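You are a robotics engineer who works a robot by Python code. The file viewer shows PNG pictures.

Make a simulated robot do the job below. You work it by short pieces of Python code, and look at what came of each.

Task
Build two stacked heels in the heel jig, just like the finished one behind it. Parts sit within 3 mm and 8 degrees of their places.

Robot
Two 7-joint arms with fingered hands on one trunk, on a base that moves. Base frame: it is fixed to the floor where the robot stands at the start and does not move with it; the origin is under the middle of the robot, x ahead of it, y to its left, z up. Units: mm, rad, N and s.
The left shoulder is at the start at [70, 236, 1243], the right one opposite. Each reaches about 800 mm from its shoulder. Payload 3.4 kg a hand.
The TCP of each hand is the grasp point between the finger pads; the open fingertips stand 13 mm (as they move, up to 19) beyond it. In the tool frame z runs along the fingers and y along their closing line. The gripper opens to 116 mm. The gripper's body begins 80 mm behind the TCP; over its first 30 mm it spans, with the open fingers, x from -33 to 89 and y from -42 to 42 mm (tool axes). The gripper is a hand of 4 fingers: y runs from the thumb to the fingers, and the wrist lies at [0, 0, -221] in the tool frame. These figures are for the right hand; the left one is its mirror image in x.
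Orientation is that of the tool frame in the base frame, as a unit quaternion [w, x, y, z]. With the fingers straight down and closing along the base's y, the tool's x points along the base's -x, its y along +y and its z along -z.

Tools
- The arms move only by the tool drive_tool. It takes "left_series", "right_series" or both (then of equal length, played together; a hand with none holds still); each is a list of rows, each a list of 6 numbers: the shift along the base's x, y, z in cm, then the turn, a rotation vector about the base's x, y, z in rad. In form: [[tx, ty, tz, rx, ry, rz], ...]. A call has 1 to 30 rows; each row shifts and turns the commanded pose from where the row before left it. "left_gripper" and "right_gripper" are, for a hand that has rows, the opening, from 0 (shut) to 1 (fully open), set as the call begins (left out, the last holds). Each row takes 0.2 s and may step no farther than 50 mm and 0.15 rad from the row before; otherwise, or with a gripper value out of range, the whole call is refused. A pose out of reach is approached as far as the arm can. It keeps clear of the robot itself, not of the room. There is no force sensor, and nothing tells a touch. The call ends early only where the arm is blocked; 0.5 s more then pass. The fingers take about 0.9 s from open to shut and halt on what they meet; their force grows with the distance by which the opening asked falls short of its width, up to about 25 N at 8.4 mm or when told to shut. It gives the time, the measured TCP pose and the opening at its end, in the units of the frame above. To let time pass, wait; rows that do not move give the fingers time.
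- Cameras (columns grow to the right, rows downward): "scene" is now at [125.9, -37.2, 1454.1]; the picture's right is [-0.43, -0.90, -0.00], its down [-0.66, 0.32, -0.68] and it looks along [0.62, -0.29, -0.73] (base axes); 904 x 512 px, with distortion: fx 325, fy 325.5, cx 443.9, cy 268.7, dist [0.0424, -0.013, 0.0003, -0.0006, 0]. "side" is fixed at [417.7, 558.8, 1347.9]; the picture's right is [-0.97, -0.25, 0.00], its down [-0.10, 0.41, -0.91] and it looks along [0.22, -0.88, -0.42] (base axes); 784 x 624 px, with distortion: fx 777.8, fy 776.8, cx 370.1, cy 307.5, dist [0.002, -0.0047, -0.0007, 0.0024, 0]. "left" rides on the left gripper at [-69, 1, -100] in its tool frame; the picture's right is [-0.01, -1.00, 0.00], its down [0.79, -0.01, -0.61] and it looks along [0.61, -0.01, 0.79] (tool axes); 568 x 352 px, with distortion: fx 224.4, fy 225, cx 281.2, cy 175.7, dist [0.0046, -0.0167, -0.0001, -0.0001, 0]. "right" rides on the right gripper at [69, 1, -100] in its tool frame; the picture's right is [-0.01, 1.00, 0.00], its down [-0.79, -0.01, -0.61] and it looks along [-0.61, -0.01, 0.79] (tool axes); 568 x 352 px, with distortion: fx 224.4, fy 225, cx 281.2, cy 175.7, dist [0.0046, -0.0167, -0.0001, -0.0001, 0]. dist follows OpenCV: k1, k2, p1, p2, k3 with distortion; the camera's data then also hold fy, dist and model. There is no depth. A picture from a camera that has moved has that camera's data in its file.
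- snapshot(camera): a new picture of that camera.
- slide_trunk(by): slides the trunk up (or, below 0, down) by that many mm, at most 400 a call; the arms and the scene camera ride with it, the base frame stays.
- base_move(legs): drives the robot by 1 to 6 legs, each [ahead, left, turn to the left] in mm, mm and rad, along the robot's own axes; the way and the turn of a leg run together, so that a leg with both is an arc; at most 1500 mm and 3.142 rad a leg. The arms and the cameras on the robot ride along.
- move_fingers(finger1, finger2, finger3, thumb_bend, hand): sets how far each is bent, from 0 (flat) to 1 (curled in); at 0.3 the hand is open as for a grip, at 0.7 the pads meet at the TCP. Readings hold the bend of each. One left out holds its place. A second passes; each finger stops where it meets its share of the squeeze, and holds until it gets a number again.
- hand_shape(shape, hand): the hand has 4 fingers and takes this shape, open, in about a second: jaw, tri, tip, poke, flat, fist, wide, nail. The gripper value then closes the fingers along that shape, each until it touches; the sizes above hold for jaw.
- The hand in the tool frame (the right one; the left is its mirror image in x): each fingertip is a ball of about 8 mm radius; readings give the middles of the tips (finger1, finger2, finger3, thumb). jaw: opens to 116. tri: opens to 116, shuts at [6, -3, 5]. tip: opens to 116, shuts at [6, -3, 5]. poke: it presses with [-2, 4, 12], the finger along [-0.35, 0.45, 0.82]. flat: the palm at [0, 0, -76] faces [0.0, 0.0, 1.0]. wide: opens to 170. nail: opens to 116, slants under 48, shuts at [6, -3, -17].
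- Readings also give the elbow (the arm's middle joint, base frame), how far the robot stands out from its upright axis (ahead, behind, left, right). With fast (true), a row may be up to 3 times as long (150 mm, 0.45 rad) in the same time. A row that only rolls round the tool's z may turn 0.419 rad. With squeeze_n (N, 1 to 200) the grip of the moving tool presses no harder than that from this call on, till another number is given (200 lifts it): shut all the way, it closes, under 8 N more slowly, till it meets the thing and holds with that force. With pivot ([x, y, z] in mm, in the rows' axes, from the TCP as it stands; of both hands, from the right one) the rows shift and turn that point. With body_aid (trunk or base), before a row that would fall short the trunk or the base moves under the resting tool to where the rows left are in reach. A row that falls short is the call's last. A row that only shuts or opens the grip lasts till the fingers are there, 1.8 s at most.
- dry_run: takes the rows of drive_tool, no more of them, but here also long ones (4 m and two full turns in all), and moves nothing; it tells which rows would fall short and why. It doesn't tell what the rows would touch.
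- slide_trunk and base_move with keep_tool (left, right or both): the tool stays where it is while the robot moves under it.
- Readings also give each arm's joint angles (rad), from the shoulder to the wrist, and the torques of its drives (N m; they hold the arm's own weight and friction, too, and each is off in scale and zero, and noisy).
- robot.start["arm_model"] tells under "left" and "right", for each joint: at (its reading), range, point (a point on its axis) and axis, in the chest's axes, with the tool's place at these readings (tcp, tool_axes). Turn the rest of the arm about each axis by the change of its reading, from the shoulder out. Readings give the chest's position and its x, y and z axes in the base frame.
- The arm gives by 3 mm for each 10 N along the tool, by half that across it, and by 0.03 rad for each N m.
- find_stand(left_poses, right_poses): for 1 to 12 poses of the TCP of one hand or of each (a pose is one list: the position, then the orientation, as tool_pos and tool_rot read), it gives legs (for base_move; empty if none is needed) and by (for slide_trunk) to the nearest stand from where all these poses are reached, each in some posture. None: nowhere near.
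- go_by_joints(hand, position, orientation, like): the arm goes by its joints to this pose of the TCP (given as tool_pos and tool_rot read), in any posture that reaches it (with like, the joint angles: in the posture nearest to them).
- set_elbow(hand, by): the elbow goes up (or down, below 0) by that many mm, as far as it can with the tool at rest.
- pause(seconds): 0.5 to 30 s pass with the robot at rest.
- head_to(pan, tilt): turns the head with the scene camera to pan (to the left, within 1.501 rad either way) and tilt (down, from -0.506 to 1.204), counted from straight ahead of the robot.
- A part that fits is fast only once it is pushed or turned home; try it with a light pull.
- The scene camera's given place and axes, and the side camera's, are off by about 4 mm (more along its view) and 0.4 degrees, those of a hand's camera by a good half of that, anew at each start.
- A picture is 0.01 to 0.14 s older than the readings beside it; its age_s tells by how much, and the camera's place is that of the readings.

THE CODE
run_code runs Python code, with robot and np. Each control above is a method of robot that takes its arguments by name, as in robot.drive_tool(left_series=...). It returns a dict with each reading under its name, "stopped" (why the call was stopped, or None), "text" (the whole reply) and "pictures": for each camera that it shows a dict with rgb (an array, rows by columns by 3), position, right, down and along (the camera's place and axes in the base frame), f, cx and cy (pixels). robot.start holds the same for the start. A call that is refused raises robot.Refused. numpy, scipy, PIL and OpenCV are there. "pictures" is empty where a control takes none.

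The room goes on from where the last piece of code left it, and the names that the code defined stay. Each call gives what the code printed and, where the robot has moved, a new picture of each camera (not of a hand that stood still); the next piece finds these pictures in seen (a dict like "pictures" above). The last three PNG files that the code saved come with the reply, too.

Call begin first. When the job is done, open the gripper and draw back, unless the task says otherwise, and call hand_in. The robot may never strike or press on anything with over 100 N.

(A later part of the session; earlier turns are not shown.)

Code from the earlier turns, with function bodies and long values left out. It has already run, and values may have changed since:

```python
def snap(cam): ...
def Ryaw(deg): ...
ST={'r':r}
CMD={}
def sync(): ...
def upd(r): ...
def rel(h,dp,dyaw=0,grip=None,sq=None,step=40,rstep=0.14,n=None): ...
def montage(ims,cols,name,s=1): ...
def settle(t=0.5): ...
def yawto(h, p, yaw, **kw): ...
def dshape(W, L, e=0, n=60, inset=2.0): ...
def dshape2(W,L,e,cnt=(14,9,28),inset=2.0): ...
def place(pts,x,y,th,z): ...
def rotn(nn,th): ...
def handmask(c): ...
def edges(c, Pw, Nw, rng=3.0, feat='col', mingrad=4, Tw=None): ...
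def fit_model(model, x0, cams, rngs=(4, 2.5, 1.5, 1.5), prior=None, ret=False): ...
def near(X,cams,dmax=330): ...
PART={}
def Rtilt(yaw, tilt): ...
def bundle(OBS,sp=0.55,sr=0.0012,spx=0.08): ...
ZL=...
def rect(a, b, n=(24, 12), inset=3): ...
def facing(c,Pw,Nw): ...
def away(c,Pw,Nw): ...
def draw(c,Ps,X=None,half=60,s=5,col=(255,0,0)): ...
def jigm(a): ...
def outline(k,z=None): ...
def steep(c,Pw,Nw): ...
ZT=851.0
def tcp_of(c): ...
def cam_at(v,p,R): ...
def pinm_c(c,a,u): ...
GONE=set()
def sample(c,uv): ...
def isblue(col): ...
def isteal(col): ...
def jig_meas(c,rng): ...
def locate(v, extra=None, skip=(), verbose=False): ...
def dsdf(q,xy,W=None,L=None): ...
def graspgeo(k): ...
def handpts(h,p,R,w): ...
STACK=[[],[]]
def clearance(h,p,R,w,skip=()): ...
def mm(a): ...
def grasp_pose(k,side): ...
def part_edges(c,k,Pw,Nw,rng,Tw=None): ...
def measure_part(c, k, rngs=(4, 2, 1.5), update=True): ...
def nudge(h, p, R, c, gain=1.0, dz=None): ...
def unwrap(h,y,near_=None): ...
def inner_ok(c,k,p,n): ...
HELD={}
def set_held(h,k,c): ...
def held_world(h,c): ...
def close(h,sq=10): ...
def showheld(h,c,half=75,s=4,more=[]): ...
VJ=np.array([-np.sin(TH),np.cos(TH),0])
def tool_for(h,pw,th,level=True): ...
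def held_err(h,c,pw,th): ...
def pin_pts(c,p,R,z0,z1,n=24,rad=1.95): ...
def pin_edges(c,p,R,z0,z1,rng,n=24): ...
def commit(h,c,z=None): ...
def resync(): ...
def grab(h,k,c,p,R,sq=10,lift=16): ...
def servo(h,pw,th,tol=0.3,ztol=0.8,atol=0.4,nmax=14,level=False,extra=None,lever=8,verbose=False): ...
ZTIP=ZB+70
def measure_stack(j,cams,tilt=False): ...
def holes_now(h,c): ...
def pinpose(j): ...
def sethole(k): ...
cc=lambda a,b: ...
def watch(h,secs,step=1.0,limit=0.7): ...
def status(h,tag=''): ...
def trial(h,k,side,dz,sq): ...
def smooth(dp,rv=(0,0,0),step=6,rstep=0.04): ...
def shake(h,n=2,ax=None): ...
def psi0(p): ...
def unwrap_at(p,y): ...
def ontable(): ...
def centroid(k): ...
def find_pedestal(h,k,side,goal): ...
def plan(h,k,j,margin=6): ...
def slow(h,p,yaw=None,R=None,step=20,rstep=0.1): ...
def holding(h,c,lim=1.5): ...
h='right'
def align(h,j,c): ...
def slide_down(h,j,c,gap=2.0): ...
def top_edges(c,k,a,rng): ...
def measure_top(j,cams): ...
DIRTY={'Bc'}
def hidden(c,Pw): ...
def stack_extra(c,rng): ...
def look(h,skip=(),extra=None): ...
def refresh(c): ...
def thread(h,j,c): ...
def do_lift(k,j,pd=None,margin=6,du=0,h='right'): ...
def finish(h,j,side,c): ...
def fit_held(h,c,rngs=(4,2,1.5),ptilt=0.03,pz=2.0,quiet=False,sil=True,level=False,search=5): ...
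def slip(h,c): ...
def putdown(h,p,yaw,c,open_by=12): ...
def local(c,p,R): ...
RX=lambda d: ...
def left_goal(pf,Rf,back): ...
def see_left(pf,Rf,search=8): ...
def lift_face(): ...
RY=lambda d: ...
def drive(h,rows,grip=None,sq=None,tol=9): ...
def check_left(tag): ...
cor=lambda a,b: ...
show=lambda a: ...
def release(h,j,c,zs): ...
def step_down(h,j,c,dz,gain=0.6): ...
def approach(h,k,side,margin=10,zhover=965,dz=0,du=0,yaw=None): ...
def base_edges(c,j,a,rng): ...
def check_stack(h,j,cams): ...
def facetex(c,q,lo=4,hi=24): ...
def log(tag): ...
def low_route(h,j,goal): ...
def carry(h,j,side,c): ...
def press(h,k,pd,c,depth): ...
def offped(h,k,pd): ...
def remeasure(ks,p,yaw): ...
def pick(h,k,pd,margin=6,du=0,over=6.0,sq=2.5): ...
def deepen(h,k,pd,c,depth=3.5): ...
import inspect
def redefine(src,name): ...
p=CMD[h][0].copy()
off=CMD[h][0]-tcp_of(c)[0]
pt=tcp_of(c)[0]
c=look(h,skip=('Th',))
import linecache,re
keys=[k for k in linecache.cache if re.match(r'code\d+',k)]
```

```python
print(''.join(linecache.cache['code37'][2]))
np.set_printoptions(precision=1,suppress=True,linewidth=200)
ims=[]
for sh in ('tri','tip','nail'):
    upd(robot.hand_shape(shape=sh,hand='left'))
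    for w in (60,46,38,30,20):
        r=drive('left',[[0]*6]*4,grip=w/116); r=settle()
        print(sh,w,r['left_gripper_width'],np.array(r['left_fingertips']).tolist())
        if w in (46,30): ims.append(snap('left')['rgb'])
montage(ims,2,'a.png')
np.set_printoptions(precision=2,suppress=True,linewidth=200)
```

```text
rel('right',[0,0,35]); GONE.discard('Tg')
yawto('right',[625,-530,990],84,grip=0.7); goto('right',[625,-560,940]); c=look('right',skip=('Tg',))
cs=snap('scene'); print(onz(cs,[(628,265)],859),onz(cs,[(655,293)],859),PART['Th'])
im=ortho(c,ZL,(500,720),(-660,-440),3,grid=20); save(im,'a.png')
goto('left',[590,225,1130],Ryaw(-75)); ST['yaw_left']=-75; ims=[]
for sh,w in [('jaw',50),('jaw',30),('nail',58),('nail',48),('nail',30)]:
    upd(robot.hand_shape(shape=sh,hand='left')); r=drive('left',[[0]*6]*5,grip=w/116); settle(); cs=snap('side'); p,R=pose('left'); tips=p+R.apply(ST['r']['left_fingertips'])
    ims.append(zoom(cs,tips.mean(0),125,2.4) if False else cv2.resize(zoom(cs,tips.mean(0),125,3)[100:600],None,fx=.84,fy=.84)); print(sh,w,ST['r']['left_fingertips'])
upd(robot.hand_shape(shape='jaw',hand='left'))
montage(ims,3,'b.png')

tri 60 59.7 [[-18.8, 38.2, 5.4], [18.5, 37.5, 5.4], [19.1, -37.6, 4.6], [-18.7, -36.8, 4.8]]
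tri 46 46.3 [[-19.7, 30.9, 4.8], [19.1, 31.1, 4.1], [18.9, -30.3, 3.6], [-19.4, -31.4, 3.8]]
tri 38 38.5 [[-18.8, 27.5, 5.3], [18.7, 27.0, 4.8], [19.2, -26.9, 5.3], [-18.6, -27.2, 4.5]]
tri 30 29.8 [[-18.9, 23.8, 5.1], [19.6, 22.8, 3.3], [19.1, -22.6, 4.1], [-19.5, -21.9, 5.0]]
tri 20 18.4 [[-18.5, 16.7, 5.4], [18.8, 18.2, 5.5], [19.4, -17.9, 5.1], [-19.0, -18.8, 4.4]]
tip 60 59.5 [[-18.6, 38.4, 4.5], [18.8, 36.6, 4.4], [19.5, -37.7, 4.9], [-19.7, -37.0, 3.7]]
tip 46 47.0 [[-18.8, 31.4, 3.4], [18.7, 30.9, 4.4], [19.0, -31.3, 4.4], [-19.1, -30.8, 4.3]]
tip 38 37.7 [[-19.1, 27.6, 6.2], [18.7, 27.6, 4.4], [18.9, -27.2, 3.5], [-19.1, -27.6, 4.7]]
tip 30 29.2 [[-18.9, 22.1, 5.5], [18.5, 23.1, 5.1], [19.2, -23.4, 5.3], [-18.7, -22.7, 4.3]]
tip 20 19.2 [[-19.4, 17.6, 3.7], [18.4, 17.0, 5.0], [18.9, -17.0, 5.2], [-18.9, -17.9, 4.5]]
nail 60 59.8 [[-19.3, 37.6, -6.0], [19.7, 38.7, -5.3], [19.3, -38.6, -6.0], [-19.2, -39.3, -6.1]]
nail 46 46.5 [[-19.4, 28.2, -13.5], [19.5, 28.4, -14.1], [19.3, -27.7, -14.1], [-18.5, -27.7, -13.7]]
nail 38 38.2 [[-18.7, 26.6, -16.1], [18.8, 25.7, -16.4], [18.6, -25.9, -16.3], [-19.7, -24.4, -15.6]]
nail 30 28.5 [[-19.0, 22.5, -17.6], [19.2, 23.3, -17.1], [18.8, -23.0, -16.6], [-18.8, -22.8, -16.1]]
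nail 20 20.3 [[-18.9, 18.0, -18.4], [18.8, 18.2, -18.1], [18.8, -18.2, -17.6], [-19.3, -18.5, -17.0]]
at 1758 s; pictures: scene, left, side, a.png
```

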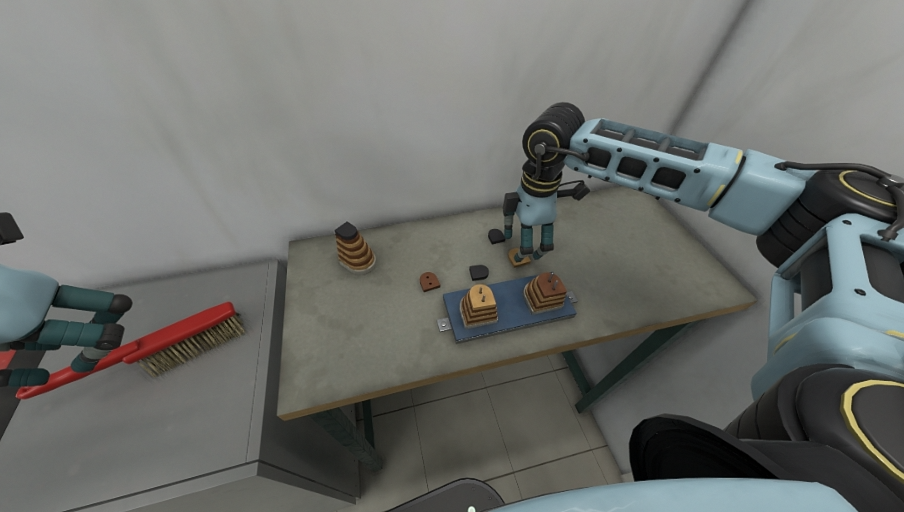

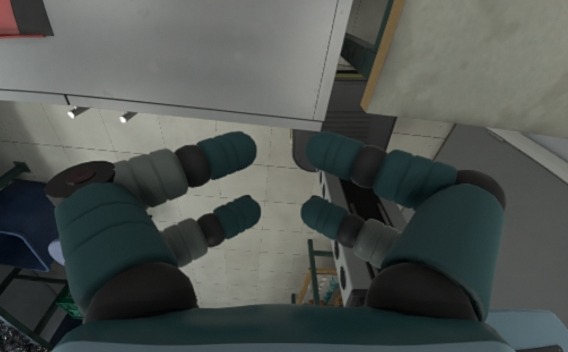

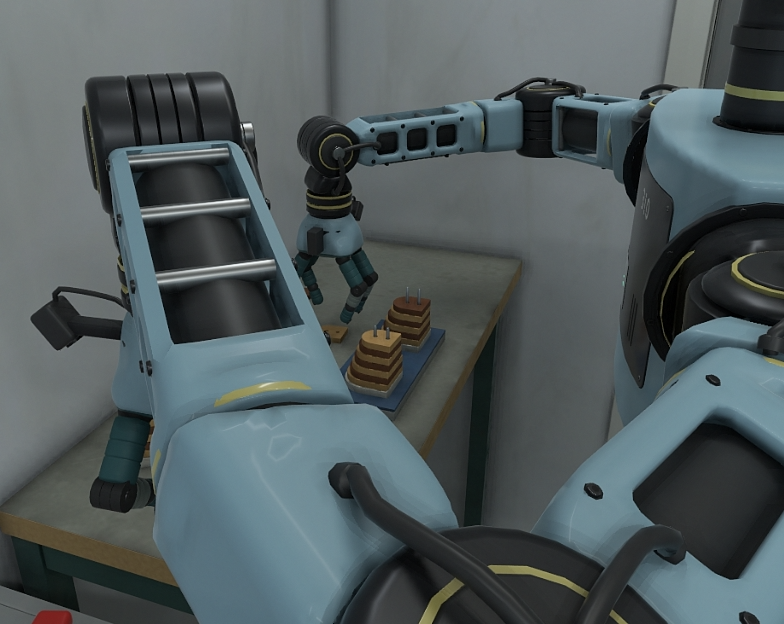

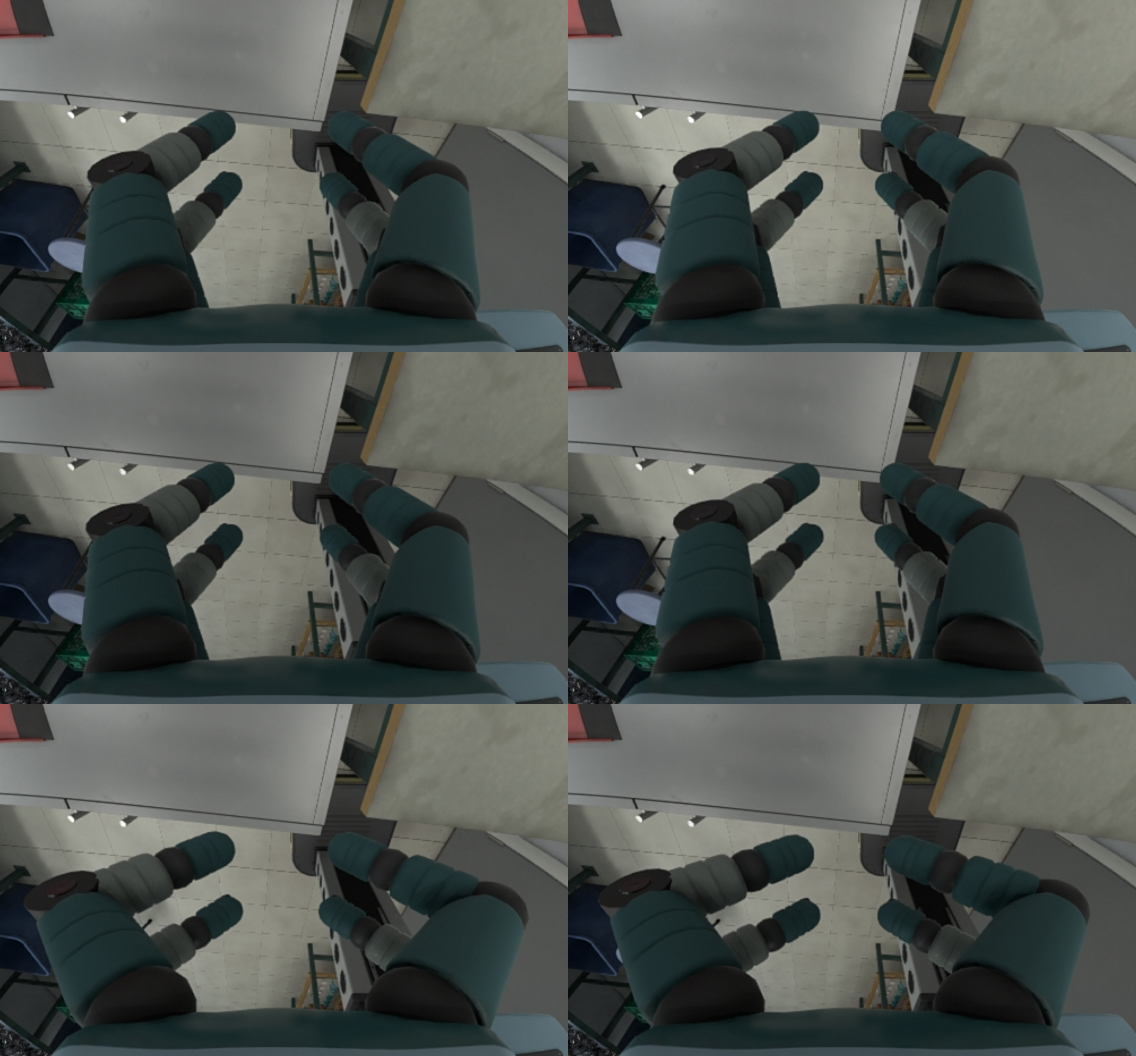

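```python
upd(robot.hand_shape(shape='jaw',hand='left'))
OLD4=dict(grasp_pose=grasp_pose,find_pedestal=find_pedestal,carry=carry,check_stack=check_stack,plan=plan)
def ucom(k):
    q=PART[k]; R=q['W']/2; s=q['L']-R; A1=q['W']*s; A2=np.pi*R*R/2; return (A1*s/2+A2*(s+4*R/3/np.pi))/(A1+A2)-10
def grasp_pose(k,side):
    q=PART[k]; y=np.degrees(q['th'])+(0 if side==1 else 180); pc=place([[ucom(k),0]],q['x'],q['y'],q['th'],ZT+13)[0]
    return pc-Ryaw(y).apply([19,0,0]),y,q['W']
def hstat(h):
    H=HELD[h]; pc=H['p']+H['R'].apply([ucom(H['k']),0,0]); up=H['R'].apply([0,0,1]); u=H['R'].apply([1,0,0])
    return 'com %s pitch %.1f roll %.1f twist %.1f'%(np.round(pc,2),np.degrees(up[0]),np.degrees(up[1]),np.degrees(u[1]))
for k in ('Th','Bd','Bf','K1','K2'):
    for side in (1,-1):
        p,y,w=grasp_pose(k,side); y=unwrap_at(p,y); print(k,side,p,'yaw %.0f q7 %.0f'%(y,psi0(p)-y),clearance(h,p,Ryaw(y),w+8,skip=(k,)))
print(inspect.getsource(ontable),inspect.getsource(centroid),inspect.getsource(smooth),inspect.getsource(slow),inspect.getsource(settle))
```

```text
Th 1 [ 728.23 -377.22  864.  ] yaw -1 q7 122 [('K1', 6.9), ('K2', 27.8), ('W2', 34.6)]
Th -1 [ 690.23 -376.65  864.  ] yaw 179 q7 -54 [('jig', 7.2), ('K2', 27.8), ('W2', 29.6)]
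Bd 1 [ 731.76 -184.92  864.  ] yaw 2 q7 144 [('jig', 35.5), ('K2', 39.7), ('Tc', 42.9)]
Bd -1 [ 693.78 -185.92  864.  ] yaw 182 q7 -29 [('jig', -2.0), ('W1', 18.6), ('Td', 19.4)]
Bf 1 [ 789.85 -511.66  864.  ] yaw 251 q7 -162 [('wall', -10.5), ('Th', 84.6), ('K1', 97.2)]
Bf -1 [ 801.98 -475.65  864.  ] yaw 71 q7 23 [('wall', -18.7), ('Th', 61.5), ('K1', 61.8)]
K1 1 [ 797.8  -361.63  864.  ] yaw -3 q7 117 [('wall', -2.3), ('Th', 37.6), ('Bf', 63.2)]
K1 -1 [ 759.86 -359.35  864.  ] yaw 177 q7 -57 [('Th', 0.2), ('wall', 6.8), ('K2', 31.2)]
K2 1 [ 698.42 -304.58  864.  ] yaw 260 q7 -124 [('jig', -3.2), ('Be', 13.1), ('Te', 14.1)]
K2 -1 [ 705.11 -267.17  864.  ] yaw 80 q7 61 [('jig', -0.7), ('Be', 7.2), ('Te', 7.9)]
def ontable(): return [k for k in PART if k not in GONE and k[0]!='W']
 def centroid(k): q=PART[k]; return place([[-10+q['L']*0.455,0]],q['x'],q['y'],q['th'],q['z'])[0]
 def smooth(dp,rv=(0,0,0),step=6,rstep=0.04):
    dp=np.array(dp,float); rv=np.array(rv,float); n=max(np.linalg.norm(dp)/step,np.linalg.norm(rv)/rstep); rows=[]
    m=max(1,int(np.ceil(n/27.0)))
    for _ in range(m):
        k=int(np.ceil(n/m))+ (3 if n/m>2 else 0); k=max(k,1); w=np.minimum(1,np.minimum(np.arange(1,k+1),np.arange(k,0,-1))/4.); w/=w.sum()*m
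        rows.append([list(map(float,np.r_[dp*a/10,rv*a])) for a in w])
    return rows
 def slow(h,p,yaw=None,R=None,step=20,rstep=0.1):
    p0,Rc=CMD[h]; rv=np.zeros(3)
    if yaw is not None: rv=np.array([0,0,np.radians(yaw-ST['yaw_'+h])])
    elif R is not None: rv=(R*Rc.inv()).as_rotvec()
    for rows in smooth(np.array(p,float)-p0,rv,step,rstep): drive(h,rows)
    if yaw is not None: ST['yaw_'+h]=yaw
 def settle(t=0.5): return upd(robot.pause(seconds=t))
at 1758 s; pictures: scene, left, side
```

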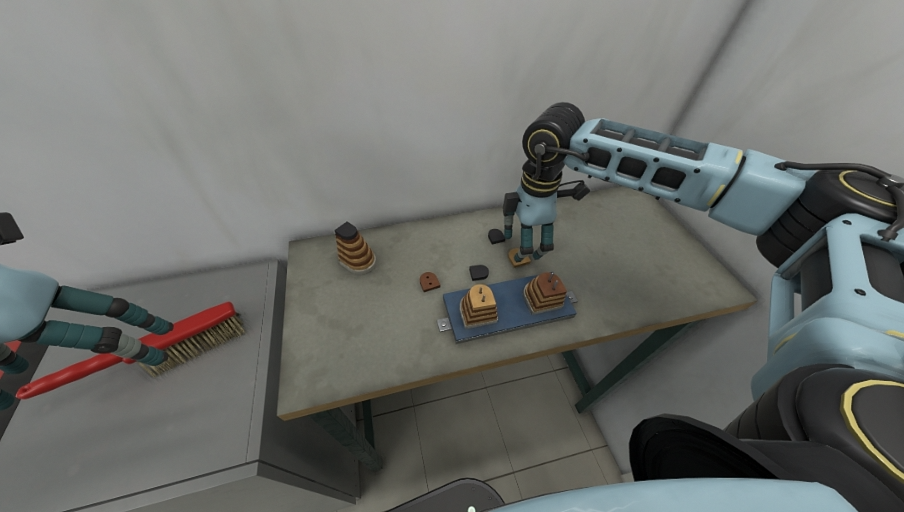

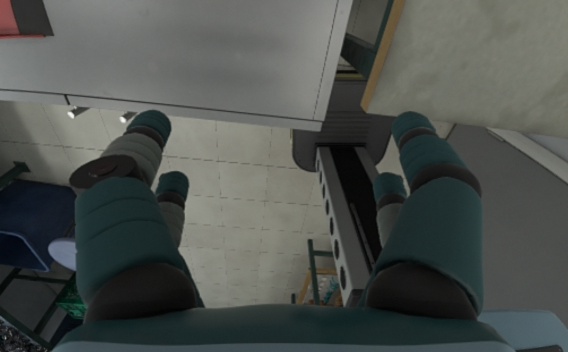

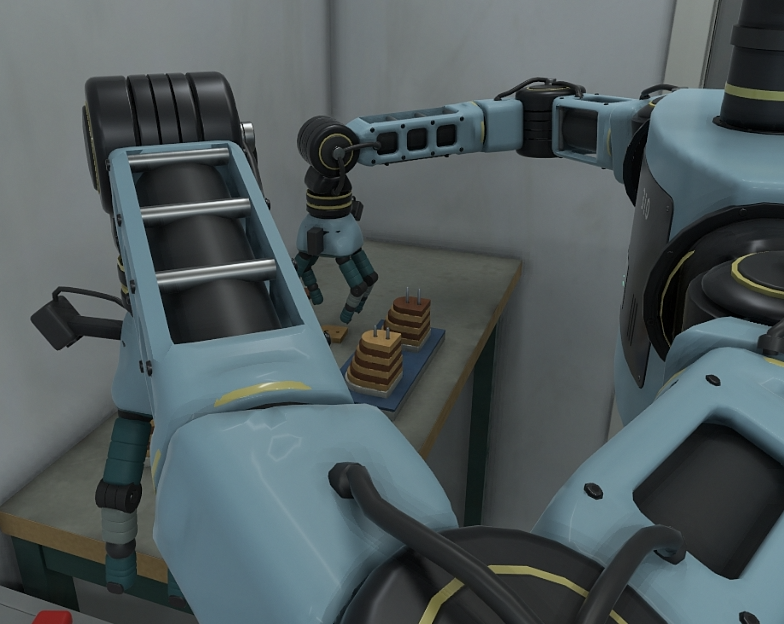

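```python
def around(h,k,side,yaw,margin=8,du=0,zh=985):
    c,p,R=approach(h,k,side,margin=margin,dz=-1.2,zhover=zh,yaw=yaw,du=du)
    def target():
        p,y,w=grasp_pose(k,side); return p+[0,0,-1.2]+du*np.array([np.cos(PART[k]['th']),np.sin(PART[k]['th']),0]),Ryaw(y),w
    for attempt in range(4):
        for i in range(5):
            p,R,w=target(); e=R.inv().apply(p-tcp_of(c)[0])
            if i>0 and abs(e[0])<0.5 and abs(e[1])<0.9: break
            nudge(h,p+[0,0,2.6],R,c,gain=0.85); c=look(h,skip=(k,)); measure_part(c,k)
        rel(h,[0,0,(p-tcp_of(c)[0])[2]-0.4]); c=look(h,skip=(k,)); measure_part(c,k); p,R,w=target(); e=R.inv().apply(p-tcp_of(c)[0])
        if abs(e[0])<0.9 and abs(e[1])<1.5: break
        rel(h,[0,0,3.5]); c=look(h,skip=(k,)); measure_part(c,k)
    print('  tcp z',tcp_of(c)[0][2].round(2),'err in tool',e[:2]); return c
def pinch(h,k,c,over=6,sq=2.5):
    w=PART[k]['W']; set_held(h,k,c); GONE.add(k); ST['w']=w-over; ST['hold']=h
    r=drive(h,[[0]*6]*4,grip=(w-over)/116,sq=sq); r=settle(); print('  closed w',r[h+'_gripper_width'],'of',round(w,1),np.array(r[h+'_fingertips'])[:,1:].ravel())
    c1=look(h); fit_held(h,c1,sil=False,level=True,quiet=True); print('  ',hstat(h)); return c1
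c=around(h,'Th',1,-1,zh=975)
m=measure_part(c,'K1'); print('K1',m)
c=pinch(h,'Th',c); ims=[showheld(h,c,75,3)]
slow(h,CMD[h][0]+[0,0,8],step=4)
for i in range(3):
    c=look(h); print(holes_now(h,c).ravel()); Hs=dict(HELD[h]); fit_held(h,c,quiet=True); print(hstat(h),ST['r'][h+'_gripper_width']); ims.append(showheld(h,c,75,3)); HELD[h]=Hs; settle(1.5)
montage(ims,2,'a.png')
```

```text
around it [-2.74 -0.46 -4.14] (array([ 1.84, -0.06, -0.15]), 84, 0.06, True)
  tcp z 863.56 err in tool [0.29 0.65]
K1 (array([0.45, 1.37, 0.38]), 51, 0.06, False)
  closed w 32.4 of 37 [ 25.5   4.   21.3   4.5 -21.4   3.8 -24.4   4.6]
   com [19.27  0.89  5.11] pitch 0.1 roll -0.1 twist -0.1
[-0.11 -0.32 -0.15 -0.22]
com [19.31  0.81  5.36] pitch 0.2 roll -0.3 twist -0.3 32.5
[-0.12 -0.31 -0.16 -0.22]
com [19.31  0.8   5.36] pitch 0.2 roll -0.2 twist -0.3 32.5
[-0.11 -0.31 -0.19 -0.23]
com [19.32  0.8   5.35] pitch 0.2 roll -0.2 twist -0.3 32.5
at 1779 s; pictures: scene, right, side, a.png
```

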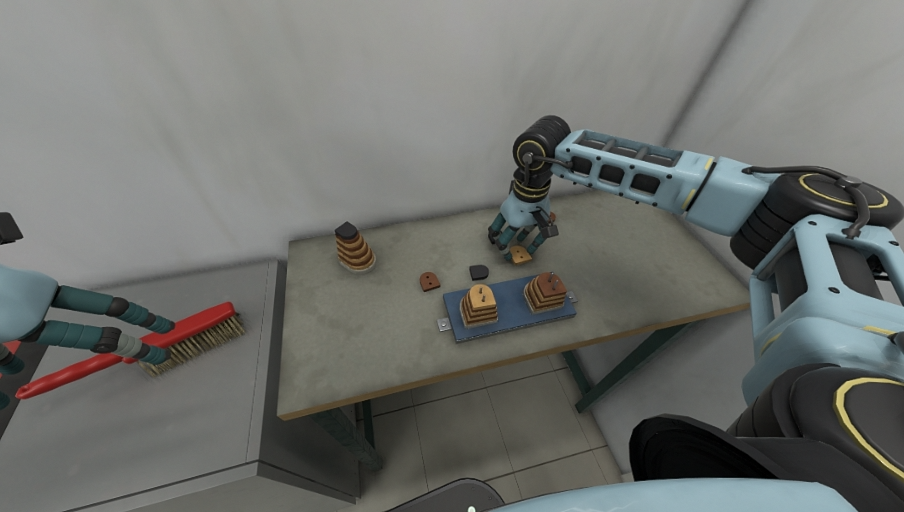

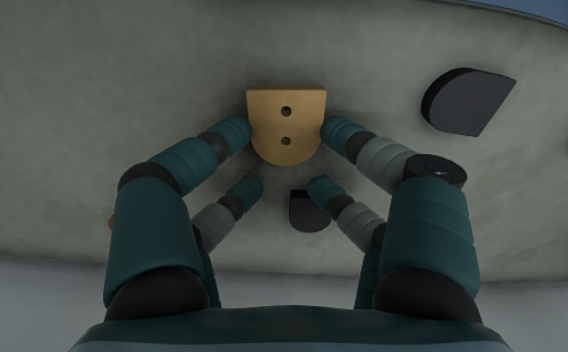

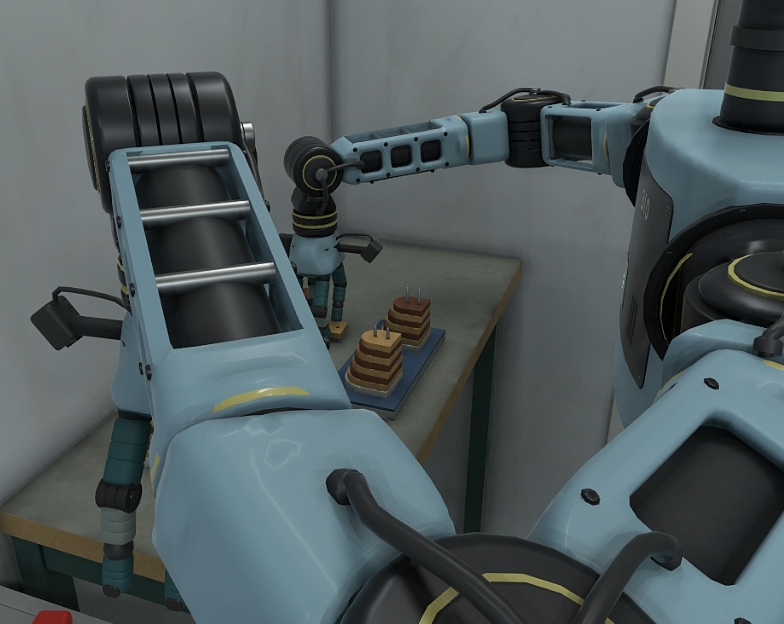

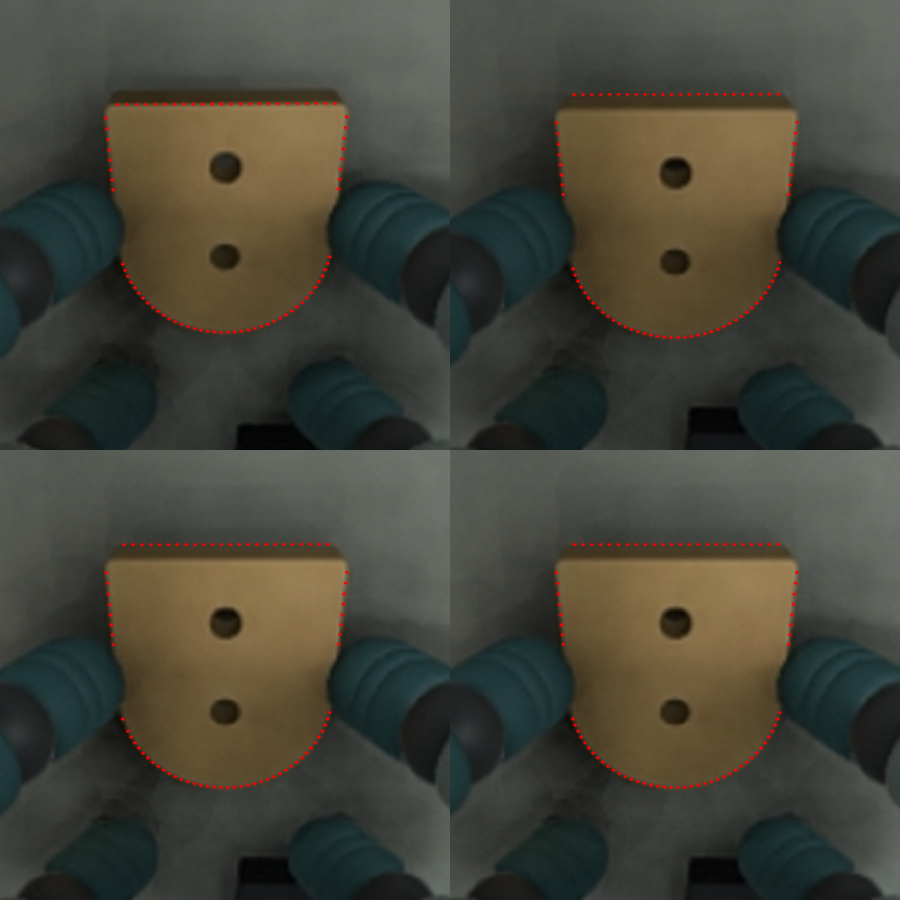

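```python
def find_pedestal(h,k,side,goal,p0=None,y0=None,only=None,n=1,wallmin=10):
    q=PART[k]; w=q['W']
    if p0 is None: p0,y0,_=grasp_pose(k,side); y0=unwrap_at(p0,y0)
    best=[]; tl=np.array([[19,s*(w/2+7),0] for s in (1,-1)]+[[-19,s*(w/2+5),0] for s in (1,-1)]); ol=dshape2(q['W'],q['L'],10,(5,3,9),0)[0]
    for b in ontable():
        if b==k or PART[b]['W']>w+0.5 or (only and b!=only): continue
        cb=centroid(b)
        for y in np.arange(psi0(cb)-150,psi0(cb)+150,3.):
            R=Ryaw(y); th=np.radians(y-(0 if side==1 else 180)); ud=np.array([np.cos(th),np.sin(th),0]); vd=np.array([-ud[1],ud[0],0]); top=None
            for du in (-6,-3,0,3,6):
              for dv in (-2,-1,0,1,2):
                p=cb+du*ud+dv*vd-R.apply([19,0,0]); m=dsdf(PART[b],p+R.apply(tl)).min(); sc=min(m,9.5)-0.05*abs(du)-0.02*abs(dv)
                if top is None or sc>top[0]: top=(sc,m,p)
            if top[1]<6.6: continue
            p=top[2]; o=p+R.apply([19,0,0])-ucom(k)*ud; O=place(ol,o[0],o[1],th,0)
            if any(dsdf(PART[kk],O).min()<2 for kk in ontable() if kk not in (b,k)): continue
            cost=np.linalg.norm(p[:2]-p0[:2])+0.4*abs(y-y0)+0.2*abs(y-goal)+25*max(0,8.5-top[1]); best.append((cost,b,y,np.array([p[0],p[1],PART[b]['z']+13-3.3]),round(top[1],1)))
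    best.sort(key=lambda a:a[0]); out=[]
    for cost,b,y,p,m in best:
        cl=clearance(h,p,Ryaw(y),w-2,skip=(k,b))
        if cl[0][1]<2.5 or dict(cl).get('wall',99)<wallmin: continue
        pa=min((clearance(h,np.r_[(p0+(p-p0)*t)[:2],ZT+13+16],Ryaw(y0+(y-y0)*t),w-2,skip=(k,))[0] for t in np.linspace(0,1,12)),key=lambda a:a[1])
        if pa[1]<4: continue
        out.append(dict(cost=round(cost),b=b,y=y,p=p,m=m,y0=y0,cl=cl[0],path=pa,side=side))
        if len(out)>=n: break
    return out
DIRTY.discard('K1')
c=look(h); print(measure_part(c,'K2'))
for o in find_pedestal(h,'Th',1,-6,tcp_of(c)[0],ST['yaw_right'],n=6): print(o)
```

```text
(array([0.65, 1.27, 0.04]), 37, 0.06, False)
{'cost': 105, 'b': 'K1', 'y': np.float64(62.92823649438941), 'p': array([ 785.95, -347.95,  869.34]), 'm': np.float64(8.4), 'y0': -1, 'cl': ('wall', 11.0), 'path': ('K1', 6.9), 'side': 1}
{'cost': 108, 'b': 'K1', 'y': np.float64(65.92823649438941), 'p': array([ 785.36, -347.61,  869.34]), 'm': np.float64(8.4), 'y0': -1, 'cl': ('wall', 11.6), 'path': ('K1', 6.9), 'side': 1}
{'cost': 109, 'b': 'K2', 'y': np.float64(0.5470447087068351), 'p': array([ 727.45, -285.23,  869.18]), 'm': np.float64(7.9), 'y0': -1, 'cl': ('K1', 26.0), 'path': ('K2', 7.0), 'side': 1}
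{'cost': 109, 'b': 'K2', 'y': np.float64(12.547044708706835), 'p': array([ 727.06, -280.02,  869.18]), 'm': np.float64(8.4), 'y0': -1, 'cl': ('jig', 28.5), 'path': ('K2', 7.0), 'side': 1}
{'cost': 109, 'b': 'K2', 'y': np.float64(-2.452955291293165), 'p': array([ 727.38, -286.54,  869.18]), 'm': np.float64(7.9), 'y0': -1, 'cl': ('K1', 25.1), 'path': ('K2', 7.0), 'side': 1}
{'cost': 109, 'b': 'K2', 'y': np.float64(3.547044708706835), 'p': array([ 727.45, -283.92,  869.18]), 'm': np.float64(8.1), 'y0': -1, 'cl': ('K1', 27.2), 'path': ('K2', 7.0), 'side': 1}
at 1779 s; pictures: scene, side
```

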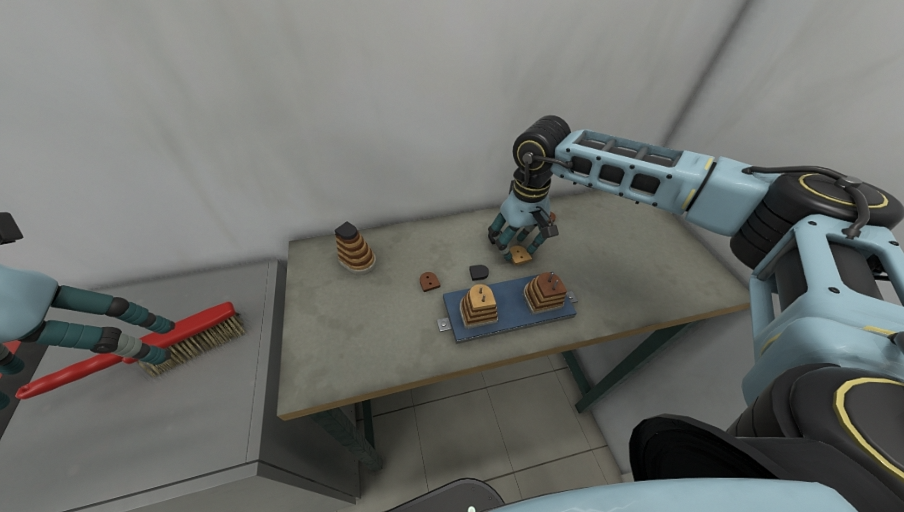

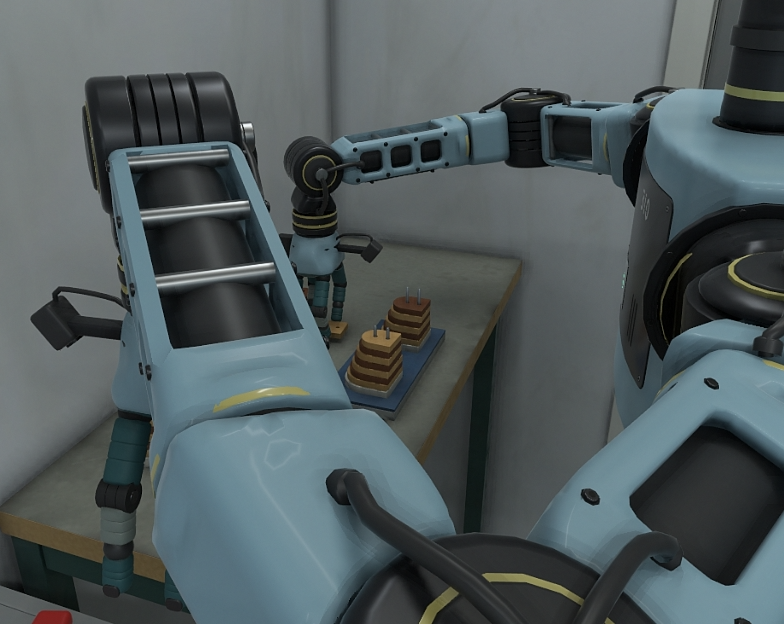

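```python
pd=[o for o in find_pedestal(h,'Th',1,-6,tcp_of(c)[0],ST['yaw_right'],only='K2',n=8) if o['m']>=8.3][0]; print(pd)
fit_held(h,c,quiet=True)
slow(h,CMD[h][0]+[0,0,10],step=5); c=look(h); print(holding(h,c))
c,ims=deepen(h,'Th',pd,c); DIRTY.add(pd['b']); print(hstat(h))
montage(ims,2,'a.png')
```

```text
{'cost': 109, 'b': 'K2', 'y': np.float64(12.547044708706835), 'p': array([ 727.06, -280.02,  869.18]), 'm': np.float64(8.4), 'y0': -1, 'cl': ('jig', 28.5), 'path': ('K2', 7.0), 'side': 1}
[-0.02  0.02  0.02  0.04]
  over pedestal [ 0.07 -0.06  0.02  0.07]
  pressed: tcp z err -0.63 [ 0.67 -1.51]
  held Th in tool [28.05  0.86  1.64] u -57.29 up [0.4  0.27] n 79 res 0.10
  held Th in tool [28.32  1.14  2.22] u -57.29 up [-0.06  1.33] n 79 res 0.10
  w 31.9
com [19.09  1.09  2.23] pitch -0.1 roll 1.3 twist -0.3
at 1791 s; pictures: scene, right, side, a.png
```

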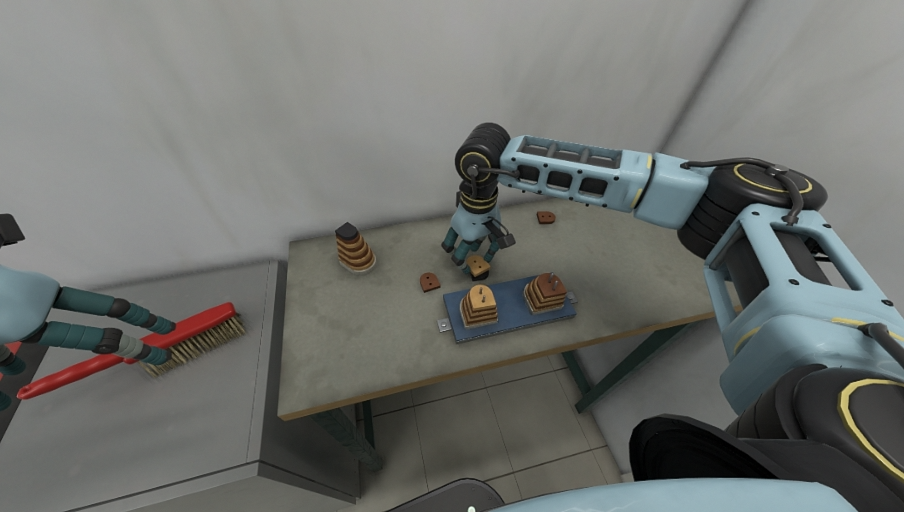

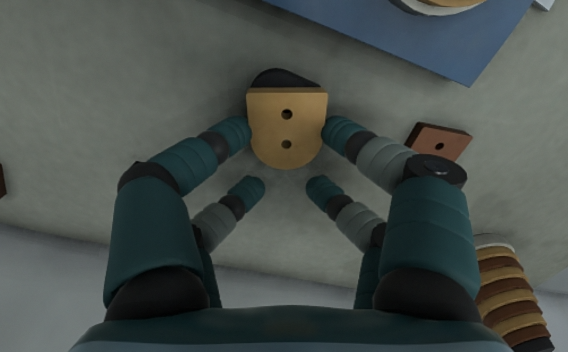

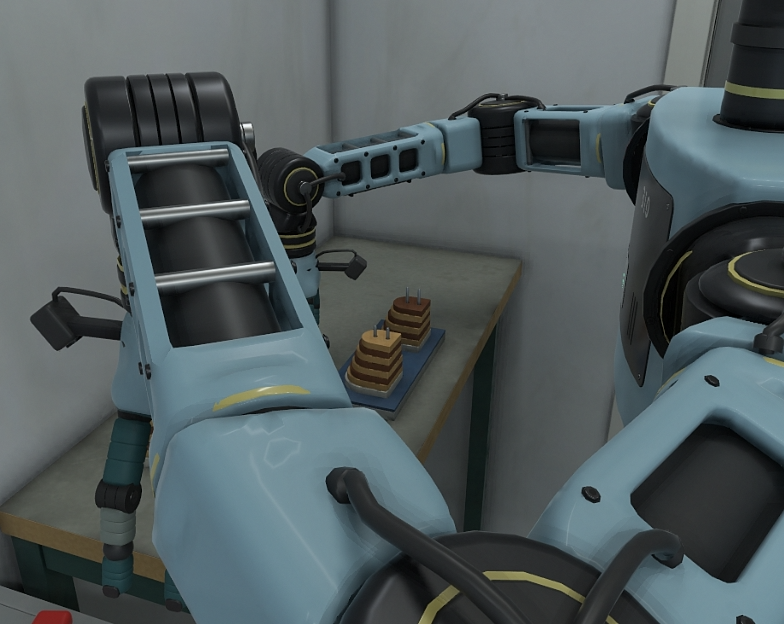

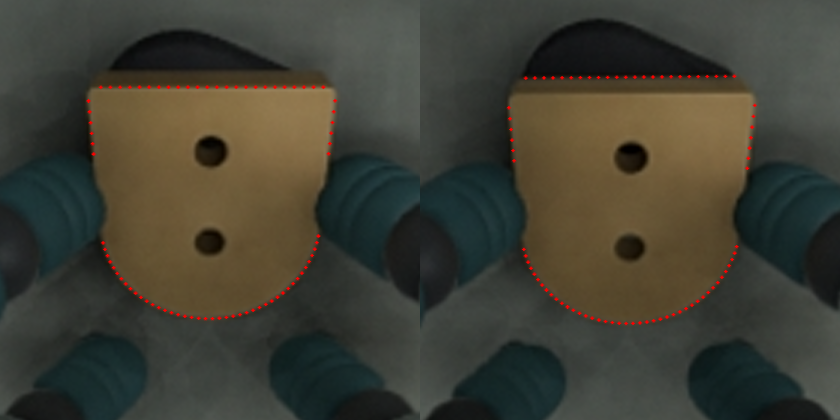

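```python
redefine(inspect.getsource(OLD4['carry']).replace('(83.8 if side==1 else 263.8)','(-6.2 if side==1 else 173.8)'),'carry')
def check_stack(h,j,cams):
    k=STACK[j][-1]; pw,th=pinpose(j); y=ST['yaw_'+h]; z=max(990,CMD[h][0][2])
    yawto(h,pw+[10,0,z]-15*VJ,84); cams.append(look(h))
    dz=measure_top(j,cams); PART[k]['z']+=0.6*dz
    return dz,[draw(cc,[outline(k)],pw+[10,0,PART[k]['z']+5],70,3) for cc in (cams[0],cams[-1])]
c=carry(h,1,1,c); print(hstat(h))
c,ok=align(h,1,c); print(ok,holding(h,c,1.0),hstat(h))
pw,th=pinpose(1); tips=place([[0,0],[16,0]],pw[0],pw[1],th,ZTIP)
montage([showheld(h,c,80,5,more=[tips])],1,'a.png')
```

```text
route [[711.0, -374.0]] [-7.] 6.0
  up [ 0.03  0.82 -0.01  0.42]
  over pins [-0.01  0.07 -0.07  0.26]
  held Th in tool [28.22  1.13  2.35] u -57.29 up [-0.06  1.28] n 77 res 0.06
com [18.98  1.07  2.36] pitch -0.1 roll 1.3 twist -0.4
   servo [1.12, 0.49, 1.05, 1.05, 1.49, 0.6, 0.81, 0.54, 0.93, 1.64, 1.49, 1.91, 1.5, 0.8] [-0.73 -0.34 -0.73] -0.01 (0, [34, 59, 2, 28]) [0.19 0.19 0.12] False
False [ 0.07 -0.1  -0.04  0.1 ] com [18.98  1.07  2.36] pitch -0.1 roll 1.3 twist -0.4
at 1816 s; pictures: scene, right, side, a.png
```

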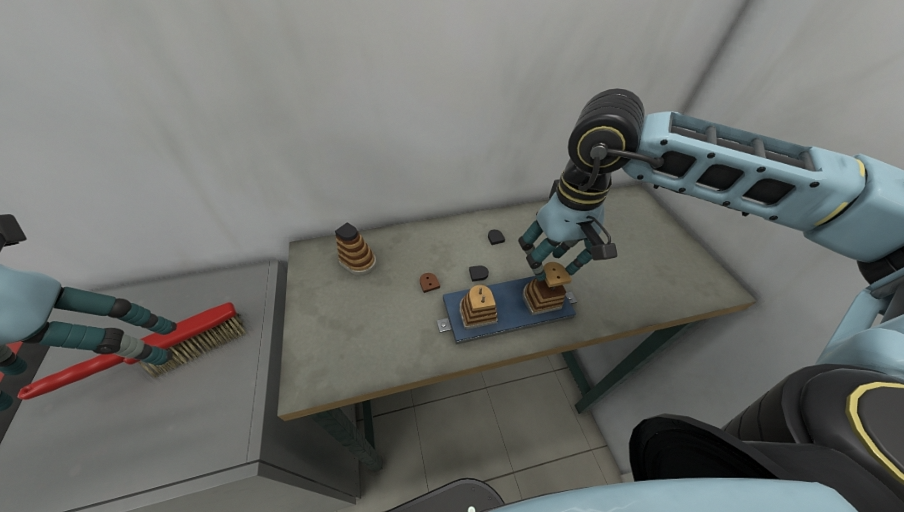

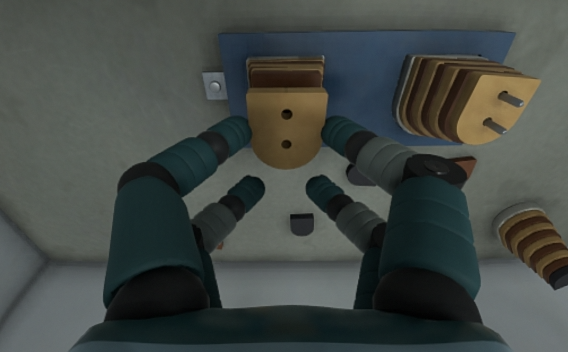

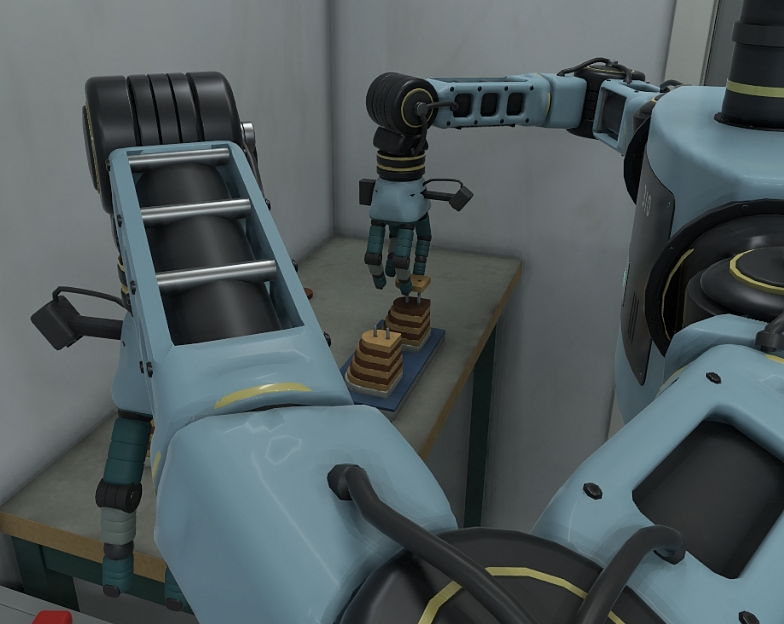

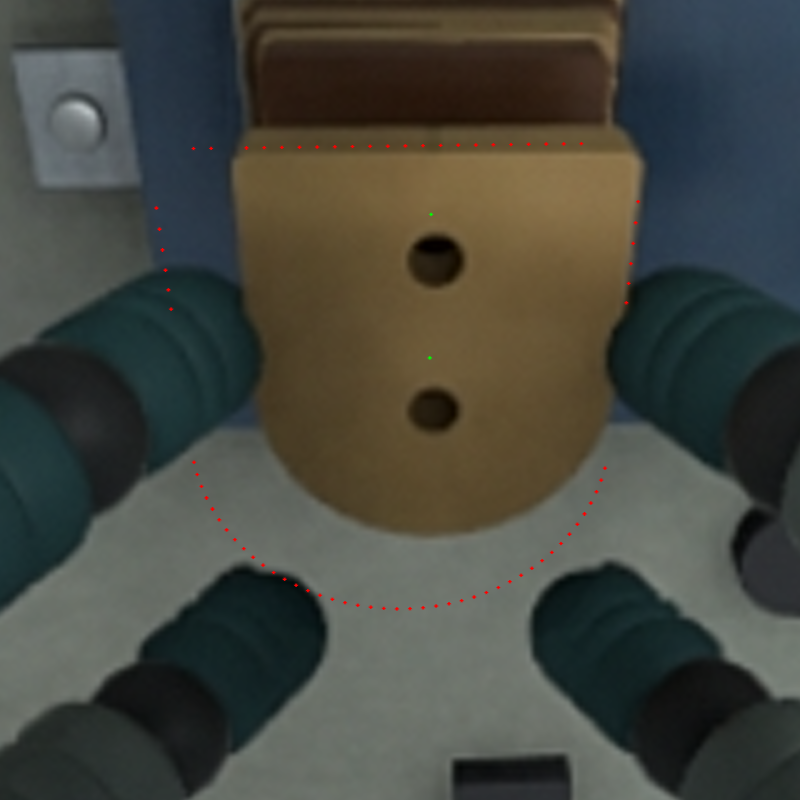

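```python
def servo2(h,pw,th,tol=0.35,ztol=0.9,atol=0.8,nmax=20,gain=0.55,extra=stack_extra,lever=8):
    log=[]
    for it in range(nmax):
        c=look(h,extra=extra); e,a=held_err(h,c,pw,th); em=e[:2]+np.radians(a)*lever*np.array([-np.sin(th),np.cos(th)])
        log.append(np.round(np.r_[em,e[2]],1).tolist()); ok=np.linalg.norm(em)<tol+0.012*it and abs(e[2])<ztol and abs(a)<atol
        if ok or it==nmax-1: break
        p,R=tool_for(h,pw,th,False); nudge(h,p,R,c,gain=1.0 if np.linalg.norm(e)>2.5 else gain)
    print('   servo',log,round(a,2),c['n'],ok); return c,ok
pw,th=pinpose(1)
c,ok=servo2(h,pw+[0,0,ZTIP+8+1.8],th)
if ok:
    holding(h,c,1.0); c,im=thread(h,1,c); montage([im],1,'a.png')
```

```text
servo [[-1.0, -0.4, -0.7], [-1.0, 0.9, -0.6], [0.9, -0.1, -0.2], [0.9, -0.0, -0.2], [-0.6, 0.0, 0.9], [-0.7, -0.1, 0.4], [1.0, 0.3, -0.4], [0.4, -0.0, -0.3], [0.4, -0.1, -0.3]] 0.05 (0, [35, 59, 10, 28]) True
   z 951.4 went 3.8/4.5 xy -1.0 -0.6 slip -0.1 tilt 0.3
   z 946.3 went 5.1/4.0 xy -0.9 -1.0 slip -0.1 tilt 0.2
   z 941.1 went 5.2/5.0 xy 0.1 0.1 slip -0.2 tilt 0.2
at 1828 s; pictures: scene, right, side, a.png
```

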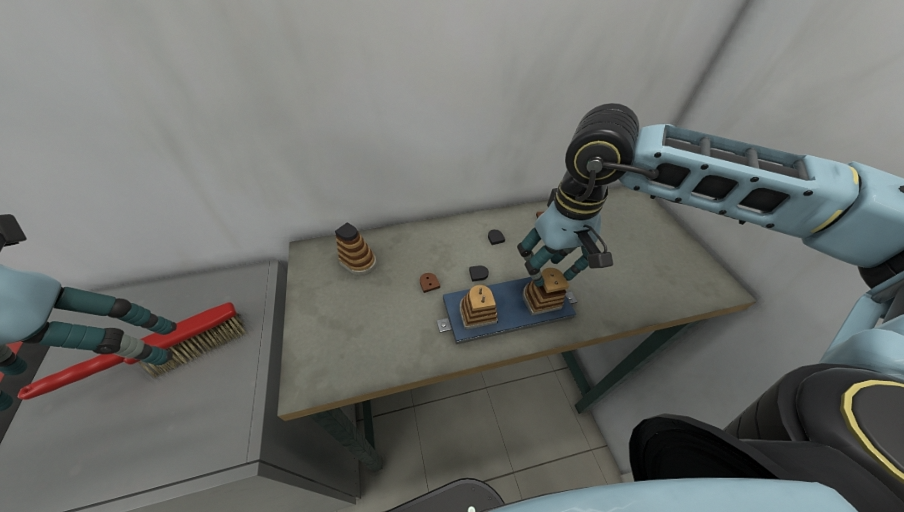

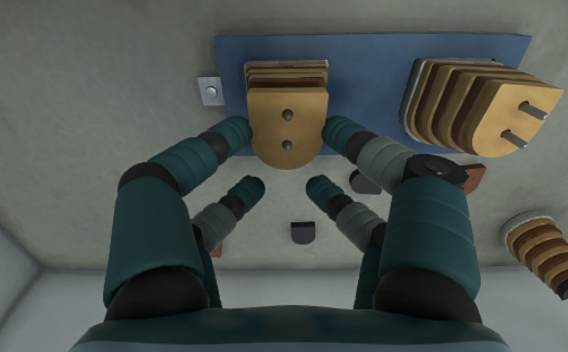

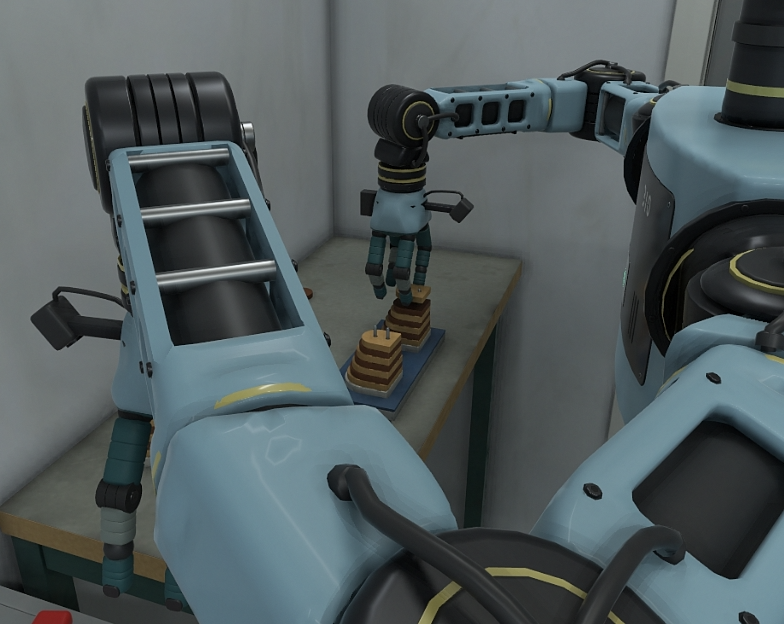

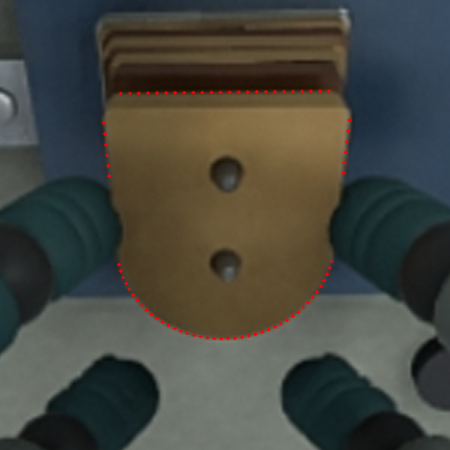

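```python
c,zs=slide_down(h,1,c); ST['hold']=None; dz,ims=release(h,1,c,zs); print(STACK,dz)
montage(ims,2,'a.png')
```

```text
z 935.8 went 5.3/5.6 xy 0.7 -0.6 slip -0.0 tilt 0.2
   z 932.2 went 3.6/3.3 xy -0.2 -0.4 slip -0.1 tilt 0.3
  top Th off pins [-0.17  0.72] -0.4 deg z err 0.38 n [83, 84, 75] res 0.16
[['W1', 'Td', 'Be', 'Te', 'Bb', 'Ta', 'Bc', 'Tc'], ['W2', 'Tg', 'Bg', 'Tf', 'Bh', 'Tb', 'Ba', 'Th']] 0.37898331038820743
at 1838 s; pictures: scene, right, side, a.png
```

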